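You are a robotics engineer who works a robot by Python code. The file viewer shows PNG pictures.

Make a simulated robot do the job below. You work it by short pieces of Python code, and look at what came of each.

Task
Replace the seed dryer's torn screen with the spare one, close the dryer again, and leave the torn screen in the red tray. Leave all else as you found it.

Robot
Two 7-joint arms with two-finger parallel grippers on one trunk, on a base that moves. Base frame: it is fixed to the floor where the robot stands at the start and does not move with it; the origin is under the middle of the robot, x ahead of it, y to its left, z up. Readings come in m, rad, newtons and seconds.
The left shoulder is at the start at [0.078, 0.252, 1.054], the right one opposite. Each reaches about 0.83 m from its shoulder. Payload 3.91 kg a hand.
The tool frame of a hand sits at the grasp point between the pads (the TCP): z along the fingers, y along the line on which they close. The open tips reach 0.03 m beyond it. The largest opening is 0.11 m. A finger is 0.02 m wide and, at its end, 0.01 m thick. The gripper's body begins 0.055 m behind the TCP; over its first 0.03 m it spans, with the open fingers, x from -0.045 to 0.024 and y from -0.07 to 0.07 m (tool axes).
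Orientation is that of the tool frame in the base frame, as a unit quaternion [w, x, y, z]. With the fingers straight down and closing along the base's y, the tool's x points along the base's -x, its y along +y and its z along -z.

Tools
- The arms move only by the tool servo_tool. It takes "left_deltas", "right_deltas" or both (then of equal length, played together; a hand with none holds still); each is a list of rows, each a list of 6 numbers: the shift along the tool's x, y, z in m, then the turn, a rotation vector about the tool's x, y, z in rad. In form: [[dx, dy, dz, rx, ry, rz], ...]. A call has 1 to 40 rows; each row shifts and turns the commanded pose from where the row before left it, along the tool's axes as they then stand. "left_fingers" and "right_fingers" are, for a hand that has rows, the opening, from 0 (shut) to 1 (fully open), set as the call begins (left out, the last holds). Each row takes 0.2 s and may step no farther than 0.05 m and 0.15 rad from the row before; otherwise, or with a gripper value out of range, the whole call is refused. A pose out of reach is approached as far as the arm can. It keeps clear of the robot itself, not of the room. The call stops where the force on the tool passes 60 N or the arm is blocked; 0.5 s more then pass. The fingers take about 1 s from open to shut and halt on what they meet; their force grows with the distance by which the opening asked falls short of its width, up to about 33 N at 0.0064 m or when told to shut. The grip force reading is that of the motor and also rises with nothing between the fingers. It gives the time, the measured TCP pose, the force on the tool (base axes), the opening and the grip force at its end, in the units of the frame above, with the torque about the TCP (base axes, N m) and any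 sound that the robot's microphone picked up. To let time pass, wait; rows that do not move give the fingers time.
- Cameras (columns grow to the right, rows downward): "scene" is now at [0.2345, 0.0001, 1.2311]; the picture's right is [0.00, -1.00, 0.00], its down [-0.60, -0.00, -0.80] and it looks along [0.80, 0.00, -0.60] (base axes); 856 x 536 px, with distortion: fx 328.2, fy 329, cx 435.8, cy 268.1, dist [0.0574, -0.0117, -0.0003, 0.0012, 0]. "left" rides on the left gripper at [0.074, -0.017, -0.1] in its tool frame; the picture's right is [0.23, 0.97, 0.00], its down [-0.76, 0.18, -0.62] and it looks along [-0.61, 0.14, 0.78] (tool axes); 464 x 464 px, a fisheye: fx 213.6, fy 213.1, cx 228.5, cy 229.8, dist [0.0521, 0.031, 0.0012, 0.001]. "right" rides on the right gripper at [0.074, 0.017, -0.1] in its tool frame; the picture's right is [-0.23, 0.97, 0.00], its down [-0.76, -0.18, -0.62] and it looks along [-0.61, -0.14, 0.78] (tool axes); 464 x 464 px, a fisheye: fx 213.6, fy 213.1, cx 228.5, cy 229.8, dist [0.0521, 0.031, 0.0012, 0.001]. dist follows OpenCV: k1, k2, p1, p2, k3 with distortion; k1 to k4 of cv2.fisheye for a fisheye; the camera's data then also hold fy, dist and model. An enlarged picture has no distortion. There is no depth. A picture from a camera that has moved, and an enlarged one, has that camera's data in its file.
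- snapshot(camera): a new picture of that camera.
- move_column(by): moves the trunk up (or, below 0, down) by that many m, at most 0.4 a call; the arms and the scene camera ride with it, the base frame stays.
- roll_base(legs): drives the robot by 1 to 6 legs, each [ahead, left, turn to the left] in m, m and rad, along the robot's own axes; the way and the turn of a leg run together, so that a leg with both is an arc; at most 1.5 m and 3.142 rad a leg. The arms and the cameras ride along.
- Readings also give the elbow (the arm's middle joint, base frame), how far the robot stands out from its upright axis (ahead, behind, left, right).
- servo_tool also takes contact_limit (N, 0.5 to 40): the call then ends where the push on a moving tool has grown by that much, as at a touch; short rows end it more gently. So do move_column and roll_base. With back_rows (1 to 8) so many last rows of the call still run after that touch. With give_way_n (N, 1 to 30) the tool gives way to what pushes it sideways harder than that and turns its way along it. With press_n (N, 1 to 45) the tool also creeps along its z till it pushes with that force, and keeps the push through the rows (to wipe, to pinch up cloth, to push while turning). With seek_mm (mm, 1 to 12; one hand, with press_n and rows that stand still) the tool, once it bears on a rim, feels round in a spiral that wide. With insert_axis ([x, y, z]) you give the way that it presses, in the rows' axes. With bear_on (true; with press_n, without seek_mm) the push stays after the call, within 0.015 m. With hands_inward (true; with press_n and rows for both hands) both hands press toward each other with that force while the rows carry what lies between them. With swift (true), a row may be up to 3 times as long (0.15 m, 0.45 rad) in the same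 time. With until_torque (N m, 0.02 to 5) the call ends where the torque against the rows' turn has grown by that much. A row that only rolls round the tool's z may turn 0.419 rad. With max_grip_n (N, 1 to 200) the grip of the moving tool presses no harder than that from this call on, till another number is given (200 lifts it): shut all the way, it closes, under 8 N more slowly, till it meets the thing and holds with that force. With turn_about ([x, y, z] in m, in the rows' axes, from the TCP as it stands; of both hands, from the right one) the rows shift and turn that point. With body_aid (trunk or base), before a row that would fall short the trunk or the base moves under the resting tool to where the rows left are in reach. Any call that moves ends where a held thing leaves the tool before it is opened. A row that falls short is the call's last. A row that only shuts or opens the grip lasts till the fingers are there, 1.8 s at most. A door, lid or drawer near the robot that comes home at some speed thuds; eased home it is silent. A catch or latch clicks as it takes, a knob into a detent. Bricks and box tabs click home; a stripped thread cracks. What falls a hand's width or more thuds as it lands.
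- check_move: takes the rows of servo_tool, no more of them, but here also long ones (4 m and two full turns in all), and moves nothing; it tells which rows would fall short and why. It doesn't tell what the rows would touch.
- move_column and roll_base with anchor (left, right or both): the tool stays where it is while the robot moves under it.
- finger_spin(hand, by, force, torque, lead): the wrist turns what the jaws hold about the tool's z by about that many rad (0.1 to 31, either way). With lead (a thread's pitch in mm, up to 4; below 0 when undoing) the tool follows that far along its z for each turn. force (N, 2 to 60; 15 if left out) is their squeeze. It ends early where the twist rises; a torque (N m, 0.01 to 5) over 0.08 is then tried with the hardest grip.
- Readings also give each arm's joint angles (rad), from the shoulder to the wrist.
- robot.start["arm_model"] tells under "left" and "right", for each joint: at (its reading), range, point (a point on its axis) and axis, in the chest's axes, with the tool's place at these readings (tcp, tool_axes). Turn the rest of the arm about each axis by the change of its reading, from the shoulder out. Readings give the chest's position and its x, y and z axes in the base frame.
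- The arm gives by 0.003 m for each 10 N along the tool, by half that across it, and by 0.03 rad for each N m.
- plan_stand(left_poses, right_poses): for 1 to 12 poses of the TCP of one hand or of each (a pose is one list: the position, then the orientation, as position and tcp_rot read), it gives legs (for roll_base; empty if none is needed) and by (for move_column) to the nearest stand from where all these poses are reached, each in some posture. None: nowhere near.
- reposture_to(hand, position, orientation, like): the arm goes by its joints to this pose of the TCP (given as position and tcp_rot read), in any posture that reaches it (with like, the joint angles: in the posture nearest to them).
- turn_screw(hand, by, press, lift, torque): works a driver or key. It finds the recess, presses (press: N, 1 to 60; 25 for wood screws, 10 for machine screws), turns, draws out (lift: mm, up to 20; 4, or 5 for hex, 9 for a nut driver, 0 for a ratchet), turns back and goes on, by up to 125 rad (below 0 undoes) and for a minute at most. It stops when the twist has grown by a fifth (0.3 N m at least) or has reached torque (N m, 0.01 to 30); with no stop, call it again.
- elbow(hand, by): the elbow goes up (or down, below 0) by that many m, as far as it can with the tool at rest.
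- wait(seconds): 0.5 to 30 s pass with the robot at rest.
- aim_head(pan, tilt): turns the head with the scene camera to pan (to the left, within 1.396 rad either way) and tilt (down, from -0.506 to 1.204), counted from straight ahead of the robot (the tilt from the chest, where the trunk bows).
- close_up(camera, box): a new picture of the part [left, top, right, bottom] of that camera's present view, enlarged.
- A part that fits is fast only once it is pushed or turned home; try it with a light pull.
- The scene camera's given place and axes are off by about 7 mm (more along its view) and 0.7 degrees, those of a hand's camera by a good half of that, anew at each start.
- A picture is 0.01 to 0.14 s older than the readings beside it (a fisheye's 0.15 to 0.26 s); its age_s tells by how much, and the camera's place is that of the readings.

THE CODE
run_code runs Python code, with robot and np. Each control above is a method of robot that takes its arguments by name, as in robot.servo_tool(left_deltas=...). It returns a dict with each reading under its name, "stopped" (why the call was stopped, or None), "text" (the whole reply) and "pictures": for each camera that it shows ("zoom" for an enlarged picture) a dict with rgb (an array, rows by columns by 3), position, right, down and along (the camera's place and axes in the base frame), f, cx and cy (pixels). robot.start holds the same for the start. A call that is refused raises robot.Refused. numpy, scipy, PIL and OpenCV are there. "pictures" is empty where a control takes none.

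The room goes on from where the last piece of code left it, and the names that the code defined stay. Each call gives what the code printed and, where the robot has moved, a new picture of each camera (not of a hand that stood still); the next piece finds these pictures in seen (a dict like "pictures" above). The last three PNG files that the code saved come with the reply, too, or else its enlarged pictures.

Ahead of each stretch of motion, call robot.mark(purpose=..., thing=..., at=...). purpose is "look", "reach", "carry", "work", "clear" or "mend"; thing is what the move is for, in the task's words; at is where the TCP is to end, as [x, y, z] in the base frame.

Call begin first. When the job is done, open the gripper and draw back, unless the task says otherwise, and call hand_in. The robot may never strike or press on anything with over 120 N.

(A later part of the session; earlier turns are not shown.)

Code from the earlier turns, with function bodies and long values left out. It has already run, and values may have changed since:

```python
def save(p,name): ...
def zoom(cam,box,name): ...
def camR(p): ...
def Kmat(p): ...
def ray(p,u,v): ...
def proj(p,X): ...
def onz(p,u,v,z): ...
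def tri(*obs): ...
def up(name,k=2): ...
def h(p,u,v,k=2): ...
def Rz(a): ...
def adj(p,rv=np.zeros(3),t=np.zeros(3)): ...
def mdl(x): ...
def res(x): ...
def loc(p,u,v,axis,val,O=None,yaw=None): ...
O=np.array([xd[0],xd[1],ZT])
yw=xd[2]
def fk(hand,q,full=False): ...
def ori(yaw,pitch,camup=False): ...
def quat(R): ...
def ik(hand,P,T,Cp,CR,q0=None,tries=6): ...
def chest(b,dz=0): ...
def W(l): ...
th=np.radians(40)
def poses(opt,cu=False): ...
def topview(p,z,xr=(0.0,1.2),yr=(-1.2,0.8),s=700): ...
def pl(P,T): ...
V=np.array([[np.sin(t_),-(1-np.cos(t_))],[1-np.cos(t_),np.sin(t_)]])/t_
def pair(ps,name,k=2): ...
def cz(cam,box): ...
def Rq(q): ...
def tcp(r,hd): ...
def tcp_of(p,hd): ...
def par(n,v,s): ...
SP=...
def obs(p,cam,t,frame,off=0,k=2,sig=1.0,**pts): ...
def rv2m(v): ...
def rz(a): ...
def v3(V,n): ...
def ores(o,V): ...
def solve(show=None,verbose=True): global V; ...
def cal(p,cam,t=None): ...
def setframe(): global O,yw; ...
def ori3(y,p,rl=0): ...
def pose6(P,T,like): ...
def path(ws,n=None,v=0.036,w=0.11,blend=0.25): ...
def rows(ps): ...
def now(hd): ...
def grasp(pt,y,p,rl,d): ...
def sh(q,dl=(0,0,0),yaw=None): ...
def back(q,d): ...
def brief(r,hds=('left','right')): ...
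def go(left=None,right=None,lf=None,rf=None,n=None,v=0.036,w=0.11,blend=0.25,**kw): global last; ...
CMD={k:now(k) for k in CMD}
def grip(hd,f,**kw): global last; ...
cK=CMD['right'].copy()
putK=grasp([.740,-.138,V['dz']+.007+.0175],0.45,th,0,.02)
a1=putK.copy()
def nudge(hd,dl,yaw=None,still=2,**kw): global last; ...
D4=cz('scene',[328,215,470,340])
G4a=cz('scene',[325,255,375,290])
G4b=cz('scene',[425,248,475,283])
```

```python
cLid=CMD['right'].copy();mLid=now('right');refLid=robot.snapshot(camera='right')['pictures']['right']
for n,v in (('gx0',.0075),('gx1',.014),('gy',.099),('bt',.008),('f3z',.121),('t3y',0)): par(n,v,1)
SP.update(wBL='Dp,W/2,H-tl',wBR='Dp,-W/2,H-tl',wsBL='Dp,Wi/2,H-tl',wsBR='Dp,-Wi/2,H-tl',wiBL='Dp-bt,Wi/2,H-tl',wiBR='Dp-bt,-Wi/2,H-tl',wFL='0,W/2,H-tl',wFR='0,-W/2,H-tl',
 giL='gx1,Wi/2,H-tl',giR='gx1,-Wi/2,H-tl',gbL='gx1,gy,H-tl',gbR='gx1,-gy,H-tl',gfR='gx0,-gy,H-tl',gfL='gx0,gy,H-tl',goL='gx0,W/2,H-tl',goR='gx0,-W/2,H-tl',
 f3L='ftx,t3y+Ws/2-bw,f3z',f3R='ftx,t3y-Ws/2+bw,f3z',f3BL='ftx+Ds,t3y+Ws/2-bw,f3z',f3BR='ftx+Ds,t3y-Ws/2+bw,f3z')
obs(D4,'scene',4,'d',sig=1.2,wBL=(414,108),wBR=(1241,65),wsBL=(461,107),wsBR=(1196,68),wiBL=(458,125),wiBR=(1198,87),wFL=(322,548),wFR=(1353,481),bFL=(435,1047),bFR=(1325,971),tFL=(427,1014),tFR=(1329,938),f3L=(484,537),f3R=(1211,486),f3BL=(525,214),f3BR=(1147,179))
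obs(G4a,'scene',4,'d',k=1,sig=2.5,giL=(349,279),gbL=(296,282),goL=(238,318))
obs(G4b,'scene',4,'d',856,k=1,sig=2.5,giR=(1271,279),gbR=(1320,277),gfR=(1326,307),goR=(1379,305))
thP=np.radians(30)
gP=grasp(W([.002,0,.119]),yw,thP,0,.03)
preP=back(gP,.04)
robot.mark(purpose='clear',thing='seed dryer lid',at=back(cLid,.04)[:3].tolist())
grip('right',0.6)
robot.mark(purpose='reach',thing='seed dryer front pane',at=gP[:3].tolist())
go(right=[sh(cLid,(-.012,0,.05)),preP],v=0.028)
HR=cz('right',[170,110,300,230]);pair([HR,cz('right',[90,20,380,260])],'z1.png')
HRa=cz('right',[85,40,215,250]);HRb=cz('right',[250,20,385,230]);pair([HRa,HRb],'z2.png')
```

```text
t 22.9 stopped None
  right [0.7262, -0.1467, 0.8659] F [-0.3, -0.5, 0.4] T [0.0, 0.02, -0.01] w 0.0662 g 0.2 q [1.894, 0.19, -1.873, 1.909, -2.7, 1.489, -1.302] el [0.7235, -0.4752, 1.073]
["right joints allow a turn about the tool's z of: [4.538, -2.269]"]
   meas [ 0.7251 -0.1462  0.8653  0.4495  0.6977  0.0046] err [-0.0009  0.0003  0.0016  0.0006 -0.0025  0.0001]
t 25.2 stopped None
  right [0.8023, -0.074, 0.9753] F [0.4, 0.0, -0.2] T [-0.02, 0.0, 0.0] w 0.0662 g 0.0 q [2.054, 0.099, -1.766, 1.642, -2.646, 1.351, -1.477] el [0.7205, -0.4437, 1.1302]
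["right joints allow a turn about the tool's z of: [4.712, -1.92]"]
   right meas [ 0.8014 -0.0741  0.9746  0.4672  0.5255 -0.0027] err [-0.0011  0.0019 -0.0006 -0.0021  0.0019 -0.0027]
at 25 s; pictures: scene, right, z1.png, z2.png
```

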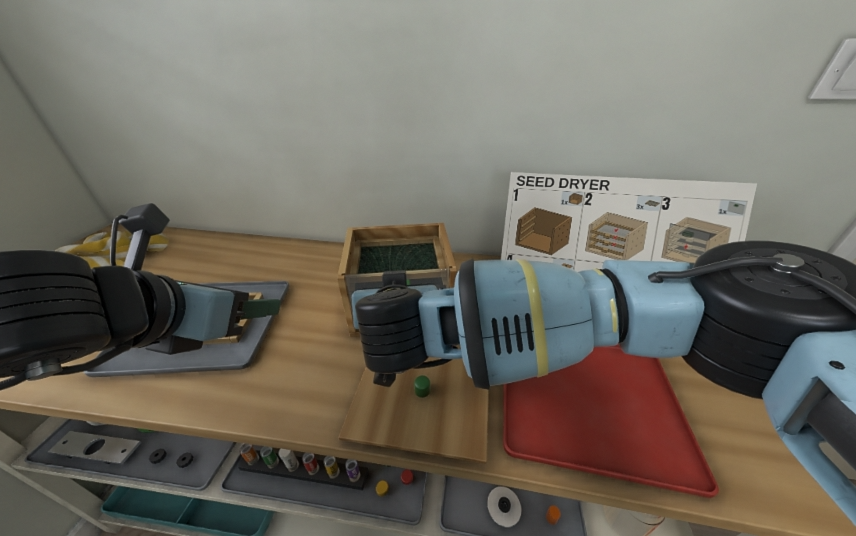

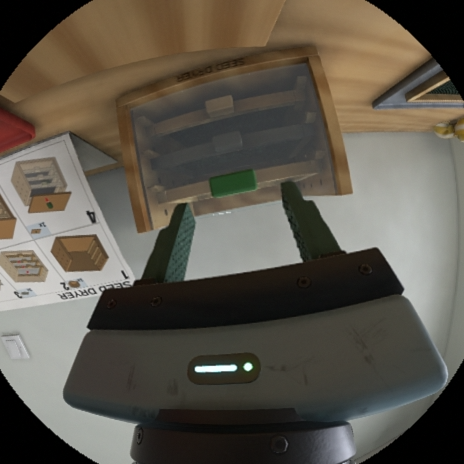

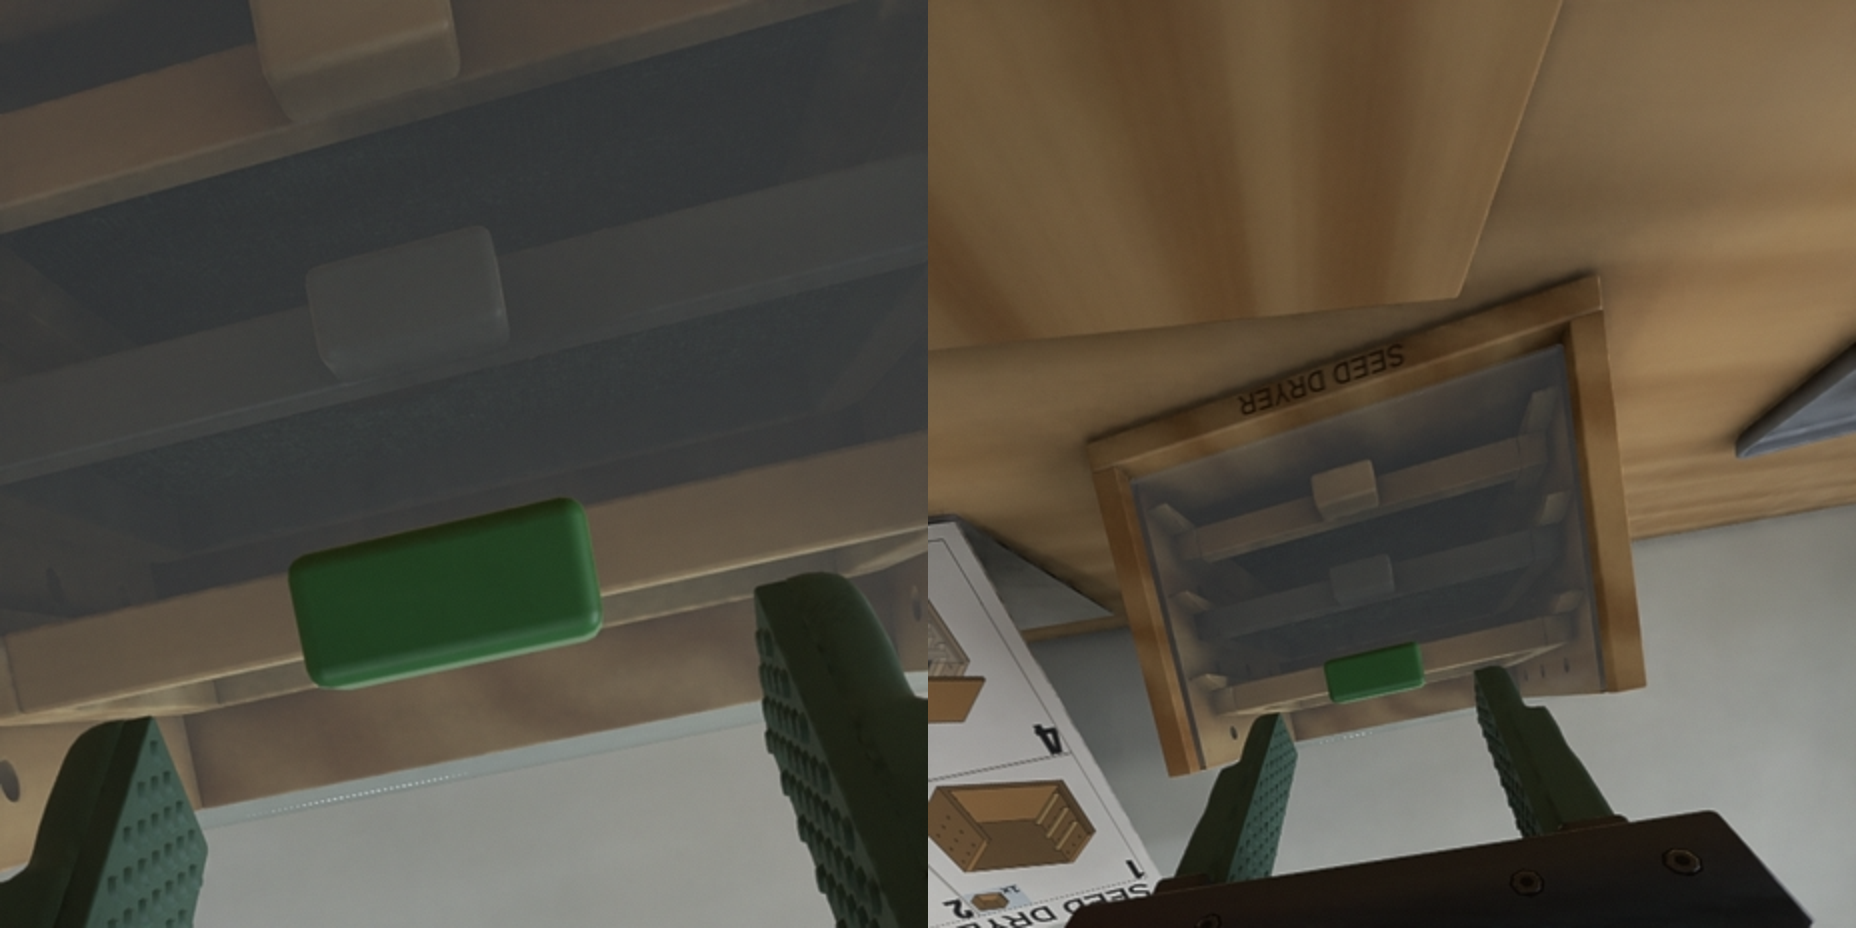

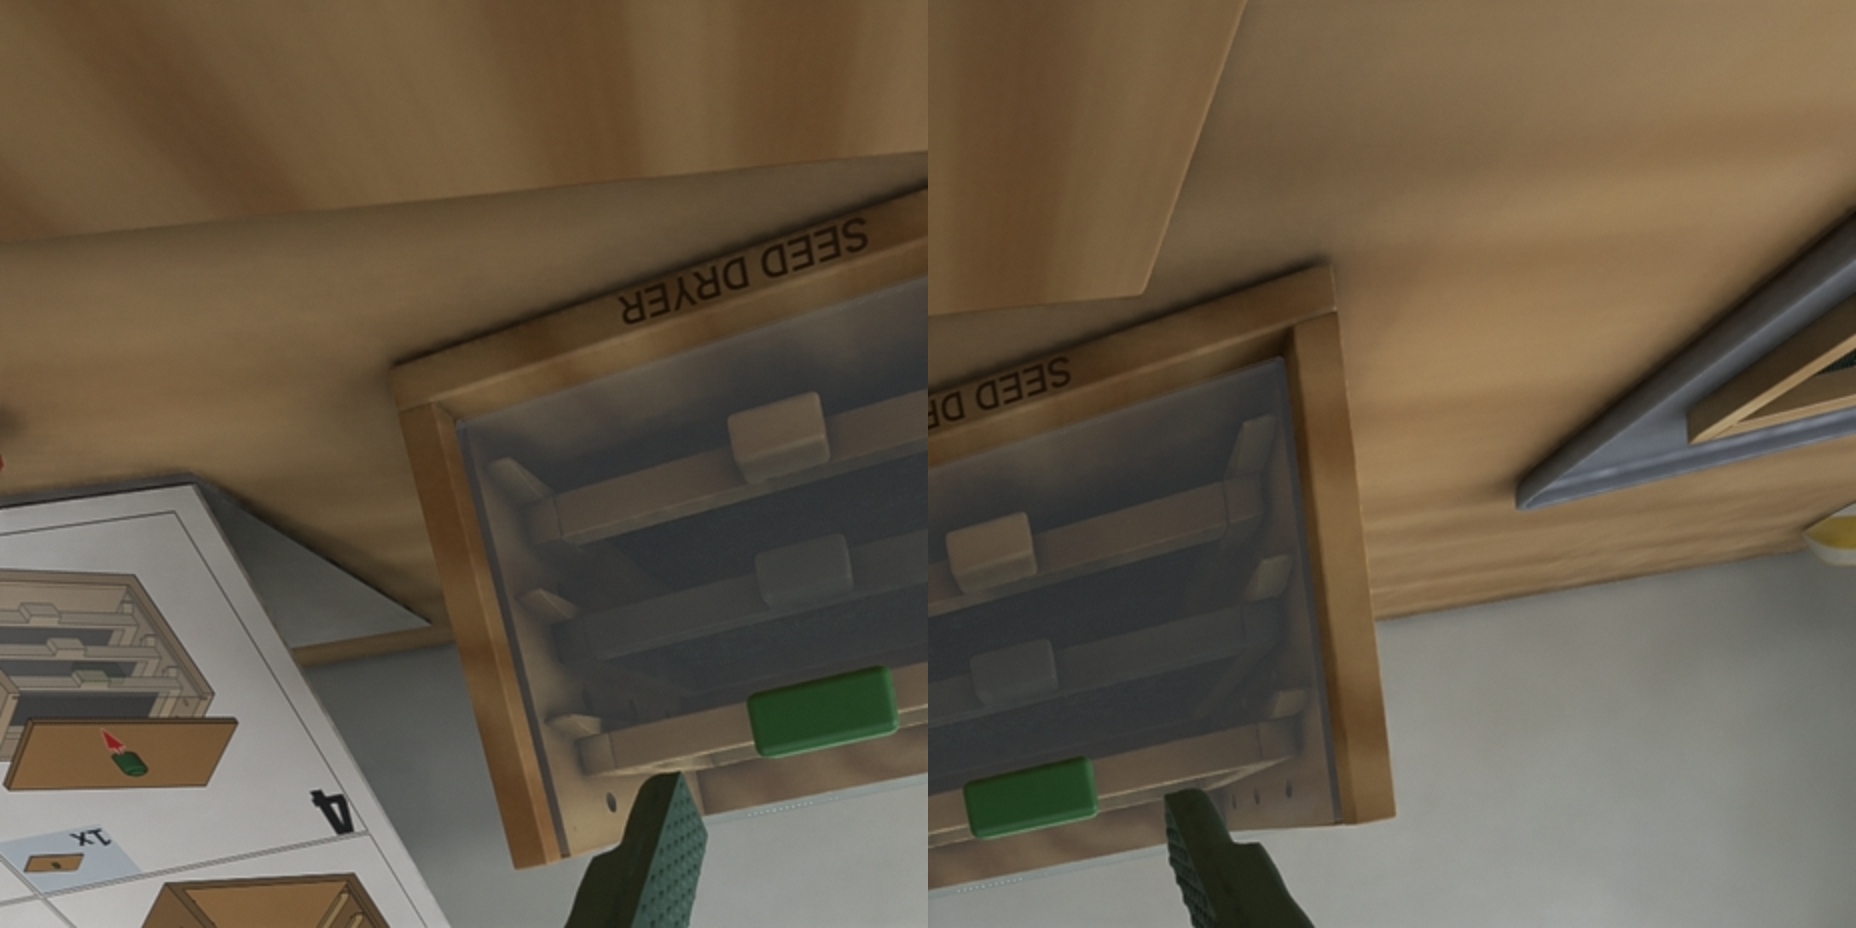

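```python
obs(HRa,'right',5,'d',sig=1.2,bFR=(390,369),tFR=(399,411),pR=(436,402),wFR=(513,869),f1R=(562,538),f1Rb=(552,497),f3R=(614,770))
obs(HRb,'right',5,'d',928,sig=1.2,bFL=(1331,264),tFL=(1337,311),pL=(1294,324),wFL=(1397,817),f1L=(1227,522),f1Lb=(1222,480),f2L=(1245,641),f2Lb=(1240,600),f3L=(1263,762))
obs(HR,'right',5,'d',sig=2.5,hBR=(285,559),hBL=(583,493),hTL=(604,620),hTR=(309,680),wiBR=(203,808))
solve(verbose=False);setframe()
print({n:round(V[n],4) for n in V if n.startswith('nright5')})
def Loc(X): return rz(yw).T@(np.array(X)-O)
m=now('right');print('tip local',Loc(m[:3]+ori3(*m[3:])[:,2]*.03),m[3]-yw)
hc=cal(HR,'right');print([loc(*h(hc,u,v),0,V['hx'],O,yw) for u,v in ((297,620),(593,556),(434,526))])
```

```text
cost 104.2764227417151 638
scene_t0 0.0008±0.0005; scene_r0 0.0079±0.0013; scene_t1 0.0001±0.0008; scene_r1 -0.0038±0.0012; scene_t2 -0.0106±0.0006; scene_r2 -0.0040±0.0010; left_t0 0.0002±0.0003; left_r0 0.0000±0.0017; left_t1 0.0021±0.0005; left_r1 0.0027±0.0013; left_t2 -0.0029±0.0005; left_r2 0.0105±0.0012; right_t0 -0.0030±0.0002; right_r0 0.0093±0.0015; right_t1 -0.0009±0.0005; right_r1 -0.0145±0.0012; right_t2 -0.0060±0.0005; right_r2 0.0023±0.0010; dx 0.8545±0.0005; dy -0.0495±0.0003; dz 0.8219±0.0007; dyaw 0.4696±0.0012; W 0.2089±0.0003; Dp 0.1785±0.0006; H 0.1545±0.0004; tb 0.0117±0.0003; ov 0.0028±0.0002; Wi 0.1858±0.0004; sx 0.6856±0.0005; sy 0.3188±0.0007; sz 0.8241±0.0008; syaw 0.4028±0.0012; Ws 0.1824±0.0004; Ds 0.1331±0.0003; Hs 0.0126±0.0002; bw 0.0118±0.0001; fb 0.0094±0.0002; fw 0.0097±0.0001; gw 0.0557±0.0002; fz 0.0293±0.0006; fx 0.0000±0.0003; b0x 0.0000±0.0007; b0y -0.0000±0.0010; b0a -0.0001±0.0012; kx 0.0919±0.0011; ky -0.0012±0.0006; kh 0.0215±0.0008; hx -0.0099±0.0005; hy -0.0003±0.0002; hz 0.1282±0.0005; hw 0.0391±0.0003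; hh 0.0164±0.0004; px 0.0080±0.0006; tx 0.0170±1.0000; t1y -0.0003±0.0003; t1z 0.0400±1.0000; t2y -0.0001±0.0004; t2z 0.0800±1.0000; ftx 0.0347±0.0004; f1z 0.0410±0.0005; f2z 0.0805±0.0006; td 0.0166±0.0003; tt 0.0124±0.0005; tw 0.0270±0.0004; tbz -0.0003±0.0005; tl 0.0073±0.0003; gx0 0.0084±0.0005; gx1 0.0146±0.0004; gy 0.0987±0.0002; bt 0.0096±0.0010; f3z 0.1212±0.0005; t3y -0.0001±0.0003
{'nright5_t0': np.float64(-0.0006), 'nright5_r0': np.float64(0.0004), 'nright5_t1': np.float64(0.0001), 'nright5_r1': np.float64(-0.0006), 'nright5_t2': np.float64(-0.0001), 'nright5_r2': np.float64(-0.0016)}
tip local [-0.0326  0.002   0.1377] -0.002417386777187558
[array([-0.0099, -0.019 ,  0.1201]), array([-0.0099,  0.0203,  0.1201]), array([-0.0099,  0.0011,  0.1121])]
at 25 s; pictures: none, as the robot has not moved
```

```python
CMD['right'][:3]=now('right')[:3]
gP=grasp(W([.0015,.0004,.119]),yw,thP,0,.03)
go(right=[gP],v=0.012)
if not last['stopped']:
    mP=grip('right',0.0)
    refP={k:robot.snapshot(camera=k)['pictures'][k] for k in('left','right','scene')}
    PHa=cz('right',[50,20,200,270]);PHb=cz('right',[260,0,420,240]);pair([PHa,PHb],'z1.png')
    PHc=cz('right',[180,160,300,250]);pair([PHc,cz('left',[290,100,380,170])],'z2.png')
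```

```text
t 26.7 stopped None
  right [0.8324, -0.0604, 0.9576] F [-0.3, -0.8, 0.5] T [0.01, -0.02, 0.0] w 0.0662 g 0.0 q [2.021, 0.066, -1.784, 1.491, -2.662, 1.241, -1.513] el [0.7184, -0.4316, 1.1177]
["right joints allow a turn about the tool's z of: [4.712, -1.92]"]
   right meas [ 0.8327 -0.0595  0.9567  0.4679  0.5224 -0.0039] err [ 0.0002  0.0008  0.0008 -0.0017 -0.0012 -0.0039]
t 27.5 stopped None
  right [0.8322, -0.0603, 0.9575] F [0.1, -0.3, 0.3] T [0.01, 0.04, 0.01] w 0.0394 g 33.4 q [2.021, 0.066, -1.784, 1.491, -2.662, 1.241, -1.513] el [0.7184, -0.4316, 1.1177]
["right joints allow a turn about the tool's z of: [4.712, -1.92]"]
   meas [ 0.8325 -0.0593  0.9566  0.4685  0.5225 -0.0036] err [-0.      0.0009  0.0007 -0.0011 -0.0011 -0.0036]
at 28 s; pictures: scene, right, z1.png, z2.png
```

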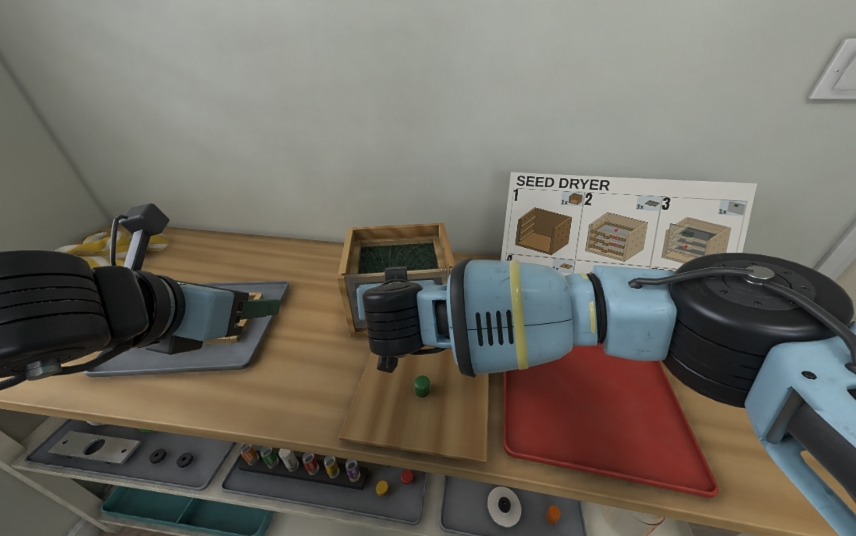

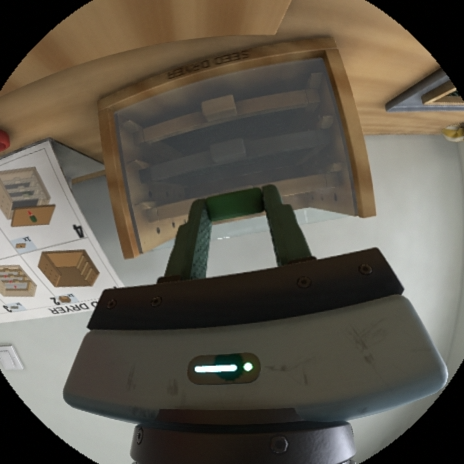

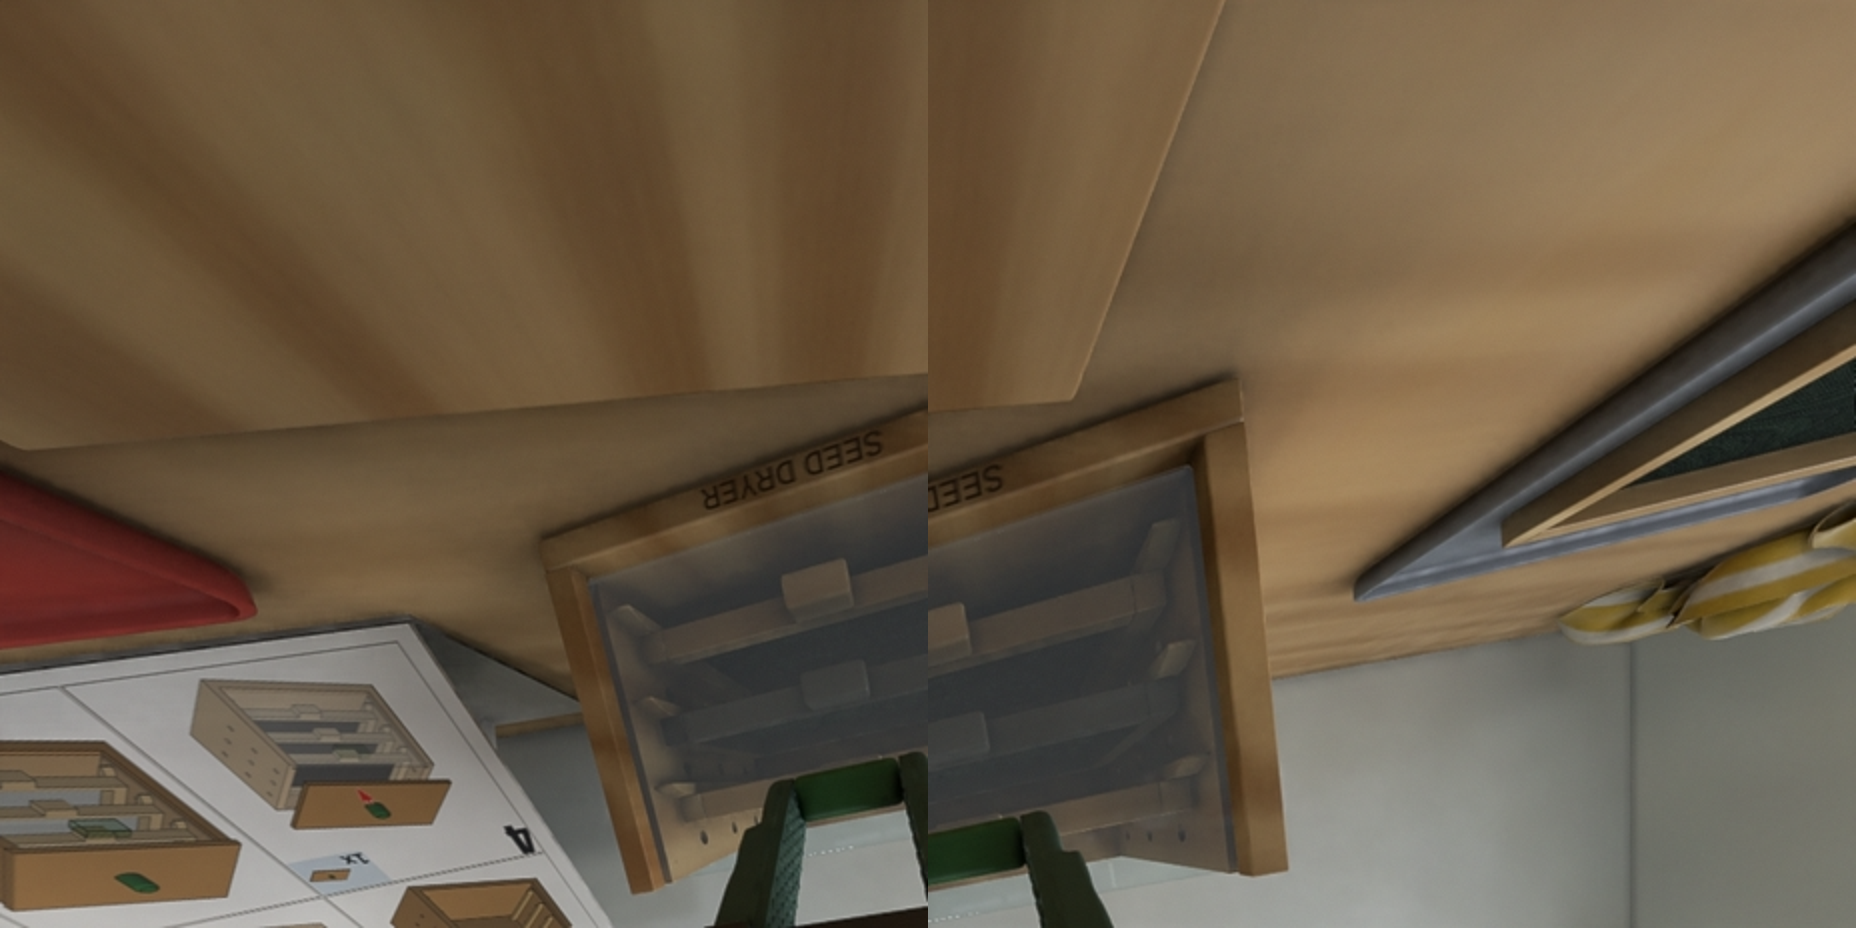

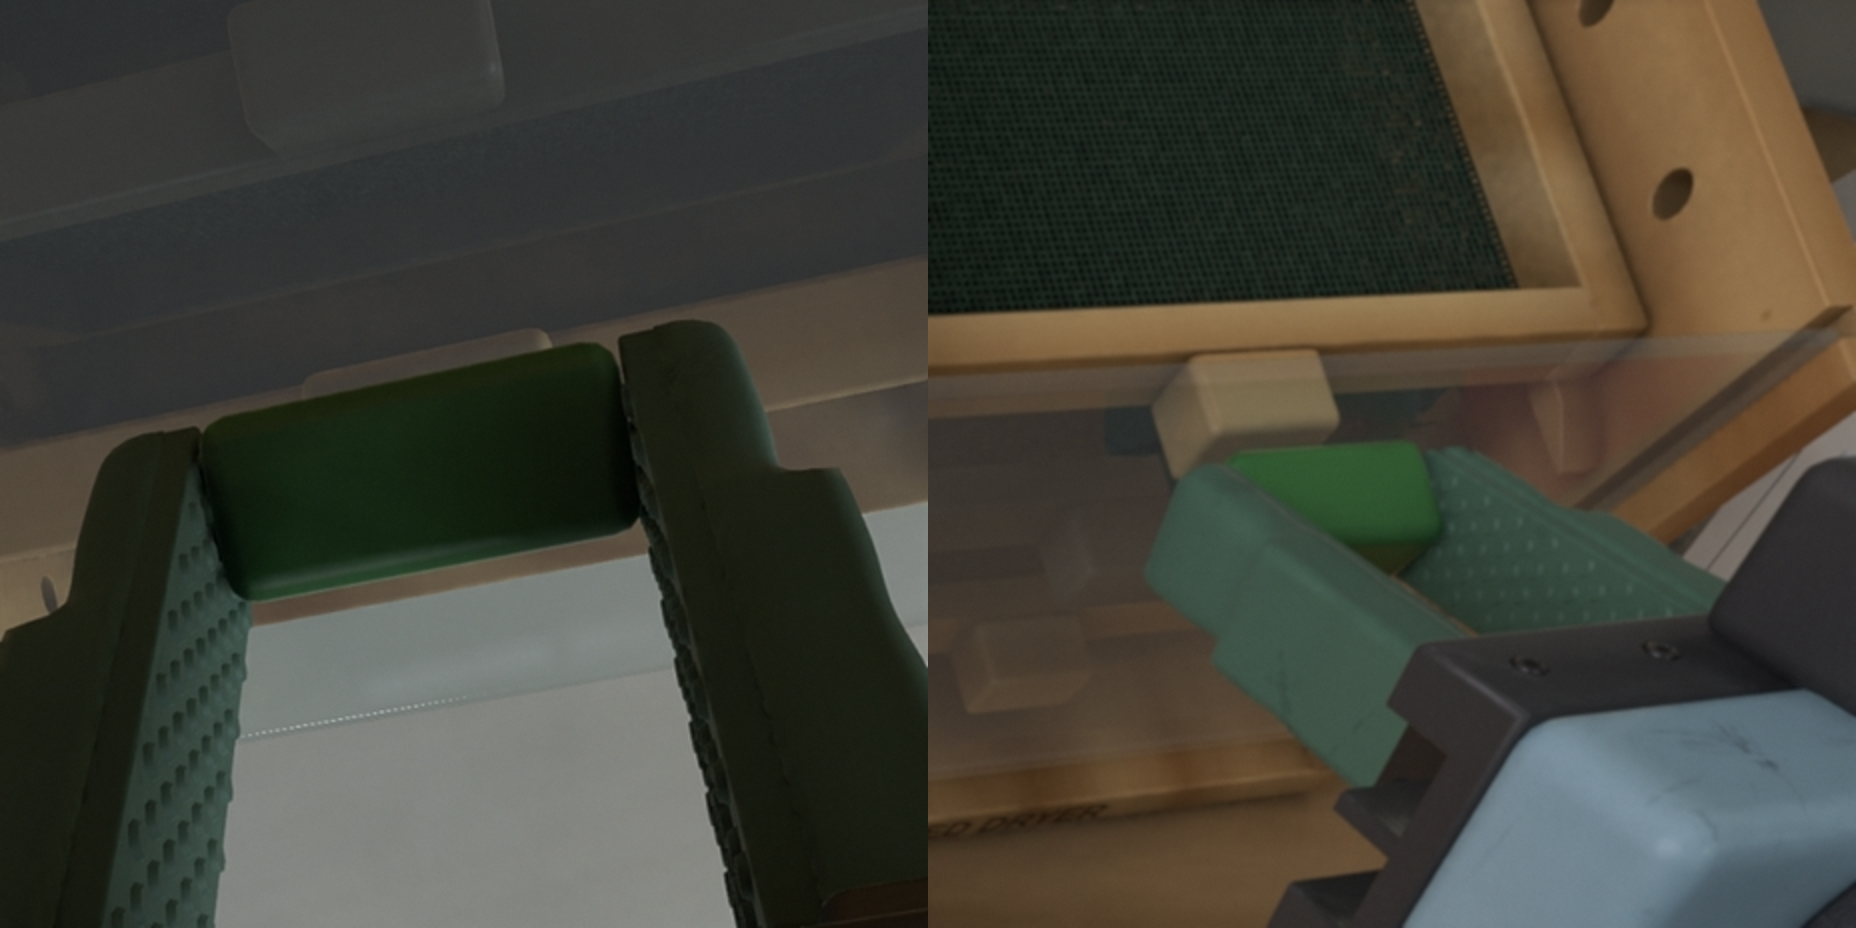

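```python
cP=CMD['right'].copy()
upP=sh(cP,(0.0005,0,.145))
robot.mark(purpose='work',thing='seed dryer front pane',at=upP[:3].tolist())
go(right=[upP],v=0.012,contact_limit=8)
mUp=now('right');refUp={k:robot.snapshot(camera=k)['pictures'][k] for k in('left','right','scene')}
def zat(cam,X,half):
    p=robot.snapshot(camera=cam)['pictures'][cam];u,v=proj(cal(p,cam),X)[0];H_,W_=p['rgb'].shape[:2]
    hv=half*H_/W_
    return cz(cam,[max(0,u-half),max(0,v-hv),min(W_,u+half),min(H_,v+hv)])
UpR=[zat('right',W([.011,s_*.093,.15]),32) for s_ in(-1,1)];pair(UpR,'z1.png')
UpL=[zat('left',W([.011,s_*.093,.15]),28) for s_ in(1,-1)];pair(UpL,'z2.png')
UpS=[zat('scene',W([.011,s_*.093,.15]),30) for s_ in(1,-1)];pair(UpS,'z3.png',1)
```

```text
t 33.9 stopped None
  right [0.8353, -0.0603, 1.1016] F [0.5, 0.8, -0.6] T [-0.03, 0.03, -0.02] w 0.0394 g 33.3 q [2.246, 0.089, -1.625, 1.501, -2.4, 1.318, -1.703] el [0.7128, -0.4422, 1.1977]
["right joints allow a turn about the tool's z of: [5.061, -1.745]"]
   right meas [ 0.834  -0.0612  1.1021  0.4675  0.5269 -0.0045] err [ 0.001  -0.0011  0.0013 -0.0021  0.0033 -0.0045]
at 34 s; pictures: scene, right, z1.png, z2.png, z3.png
```

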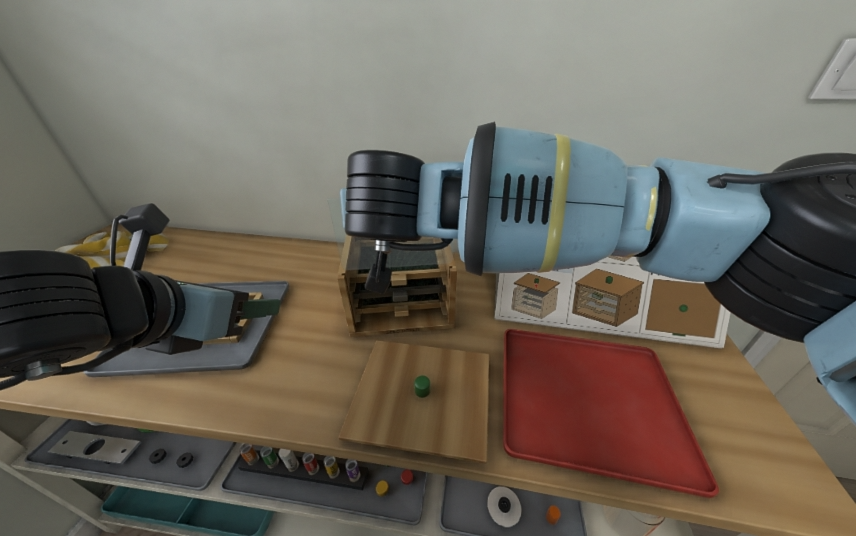

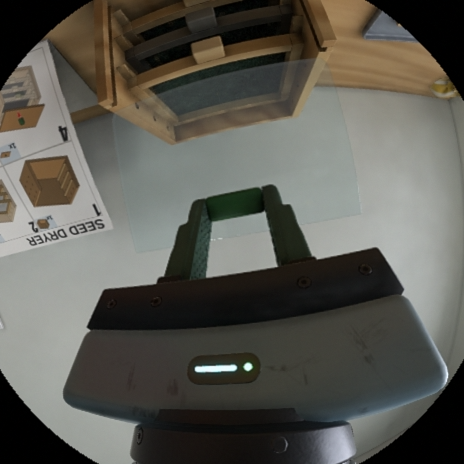

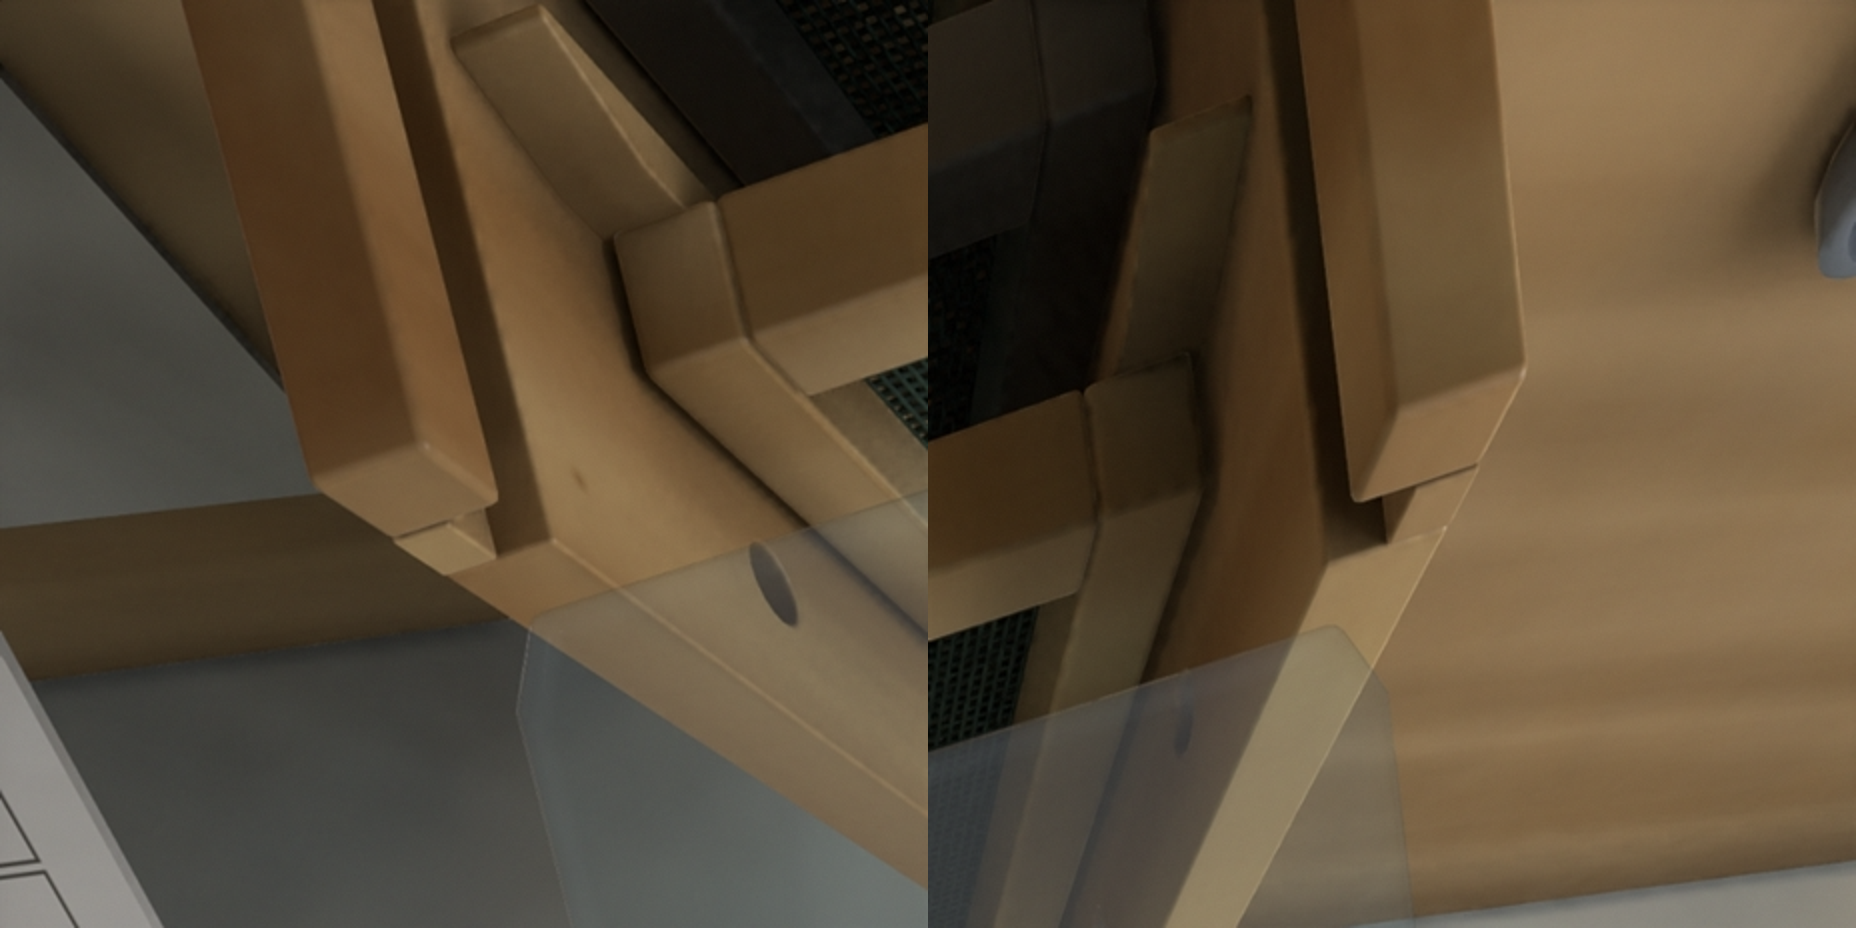

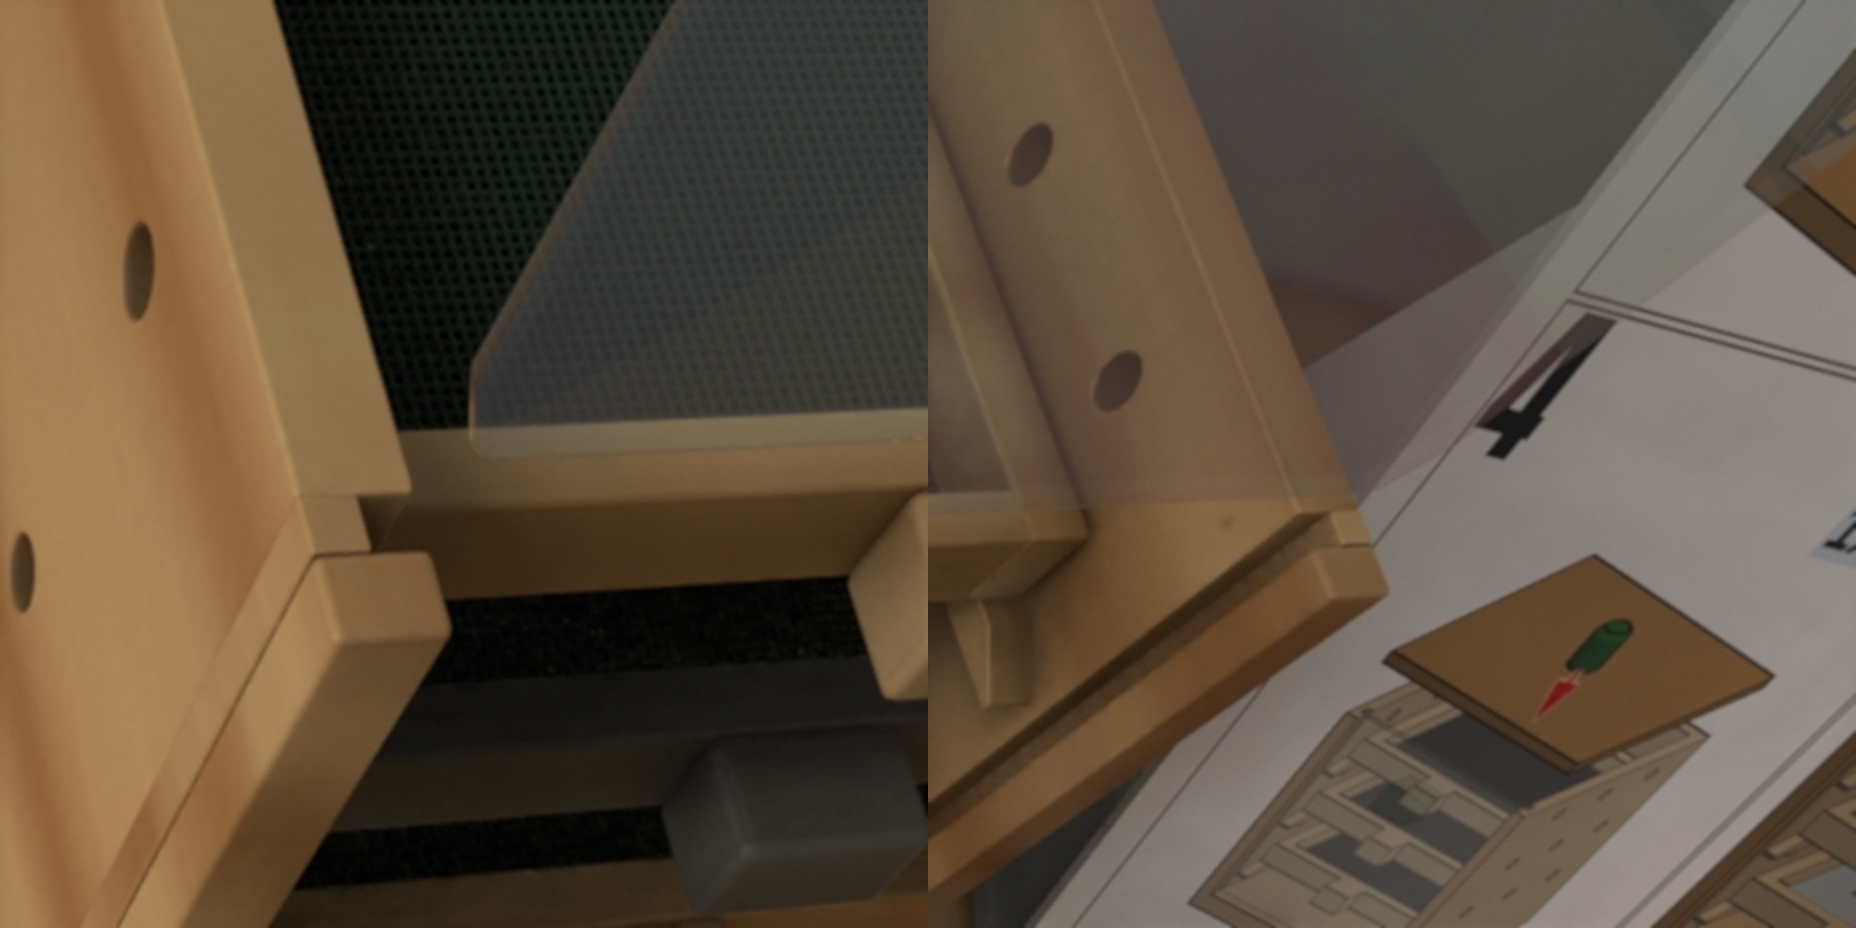

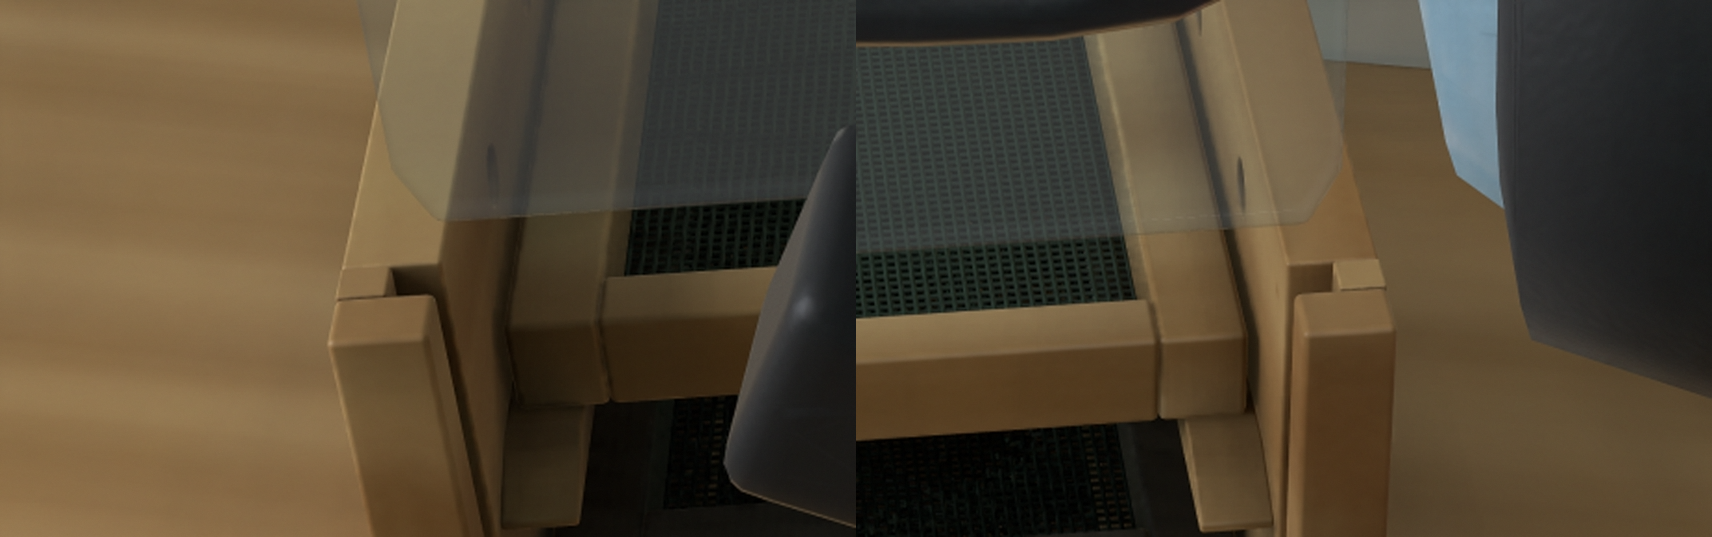

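```python
SP.update(f3Lb='ftx,t3y+Ws/2-bw,f3z-Hs',f3Rb='ftx,t3y-Ws/2+bw,f3z-Hs')
obs(UpR[0],'right',6,'d',sig=2.5,giR=(553,539),gbR=(497,557),gfR=(446,521),goR=(394,539),f3R=(747,339),f3Rb=(715,199))
obs(UpR[1],'right',6,'d',928,sig=2.5,giL=(1324,563),gbL=(1387,544),gfL=(1416,487),goL=(1479,466),f3L=(1099,519),f3Lb=(1084,389))
obs(UpL[0],'left',3,'d',sig=2.5,giL=(411,492),gbL=(356,494),gfL=(371,552),goL=(314,556))
obs(UpL[1],'left',3,'d',928,sig=2.5,giR=(1298,514),gbR=(1327,513),gfR=(1341,546),goR=(1371,545))
obs(UpS[0],'scene',4,'d',k=1,sig=2.5,giL=(440,264),gbL=(390,267),goL=(336,299))
obs(UpS[1],'scene',4,'d',856,k=1,sig=2.5,giR=(1287,264),gbR=(1333,262),gfR=(1339,290),goR=(1385,288))
solve(show=('d','g','f','t'),verbose=False);setframe()
for lst in ([h(cal(UpR[1],'right',6),1340,623) if 0 else h(cal(UpR[1],'right',6),1340-928,623),h(cal(UpL[0],'left',3),474,459),h(cal(UpS[0],'scene',4),438,222,1)],[h(cal(UpR[0],'right',6),531,614),h(cal(UpL[1],'left',3),1327-928,495),h(cal(UpS[1],'scene',4),1309-856,222,1)]):
    X,e=tri(*lst);print('pane corner',Loc(X),e)
thS=np.radians(38)
def gscreen(org,yaw): return grasp(np.array(org)+rz(yaw)@[-.0045,0,.0097],yaw,thS,-np.pi,.03)
gT=gscreen(W([V['ftx'],V['t2y'],V['f2z']-V['Hs']]),yw)
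preT=sh(gT,(-.055,0,.008))
park=np.r_[.85,-.62,1.11,0.1,thP,0]
via=np.r_[.815,-.15,1.125,0.40,thP,0]
redT=gscreen([.775,-.385,V['dz']+.003],0.0)
print(robot.check_move(right_deltas=rows([CMD['right'],via,park,park,park,park,park]),left_deltas=rows([CMD['left'],CMD['left'],preT,gT,sh(gT,(-.185,0,.003)),sh(redT,(0,0,.075)),redT]))['text'])
```

```text
cost 113.63634747766642 698
dx 0.8542±0.0005; dy -0.0496±0.0003; dz 0.8226±0.0007; dyaw 0.4695±0.0012; tb 0.0117±0.0003; fb 0.0094±0.0002; fw 0.0097±0.0001; gw 0.0557±0.0002; fz 0.0289±0.0005; fx 0.0002±0.0003; tx 0.0170±1.0000; t1y -0.0004±0.0003; t1z 0.0400±1.0000; t2y -0.0001±0.0004; t2z 0.0800±1.0000; ftx 0.0348±0.0004; f1z 0.0409±0.0005; f2z 0.0803±0.0005; td 0.0166±0.0003; tt 0.0125±0.0005; tw 0.0270±0.0004; tbz -0.0002±0.0005; tl 0.0073±0.0003; gx0 0.0086±0.0003; gx1 0.0146±0.0003; gy 0.0987±0.0002; f3z 0.1211±0.0005; t3y -0.0000±0.0002
pane corner [0.0109 0.0916 0.1556] [0.0003, 0.0004, 0.0006]
pane corner [ 0.0161 -0.0965  0.1512] [0.0017, 0.0021, 0.0014]
every row is in reach
at 34 s; pictures: scene
```

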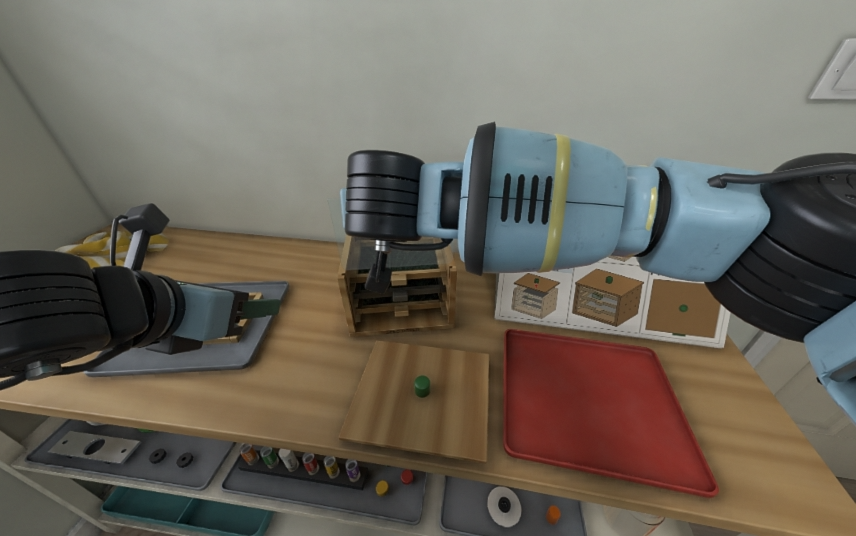

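```python
robot.mark(purpose='carry',thing='seed dryer front pane',at=park[:3].tolist())
go(right=[sh(CMD['right'],(-.012,-.005,.02)),via,park])
def gam(p,g=0.55):
    q=dict(p);q['rgb']=(255*(p['rgb']/255.)**g).astype('u1');return q
D5=cz('scene',[345,240,455,330]);pair([gam(D5)],'z1.png')
pair([gam(cz('left',[255,110,355,175]))],'z2.png')
```

```text
t 38.2 stopped None
  right [0.8506, -0.6191, 1.1119] F [-0.4, -0.1, -1.1] T [-0.02, 0.01, 0.01] w 0.0394 g 33.0 q [2.36, 1.709, -1.578, 2.36, -2.231, 1.175, -2.145] el [0.5065, -0.8771, 1.1263]
["right joints allow a turn about the tool's z of: [5.061, -0.873]"]
   right meas [ 0.8511 -0.6189  1.1107  0.098   0.5227  0.0009] err [ 0.0011  0.0011  0.0007 -0.002  -0.0009  0.0009]
at 38 s; pictures: scene, right, z1.png, z2.png
```

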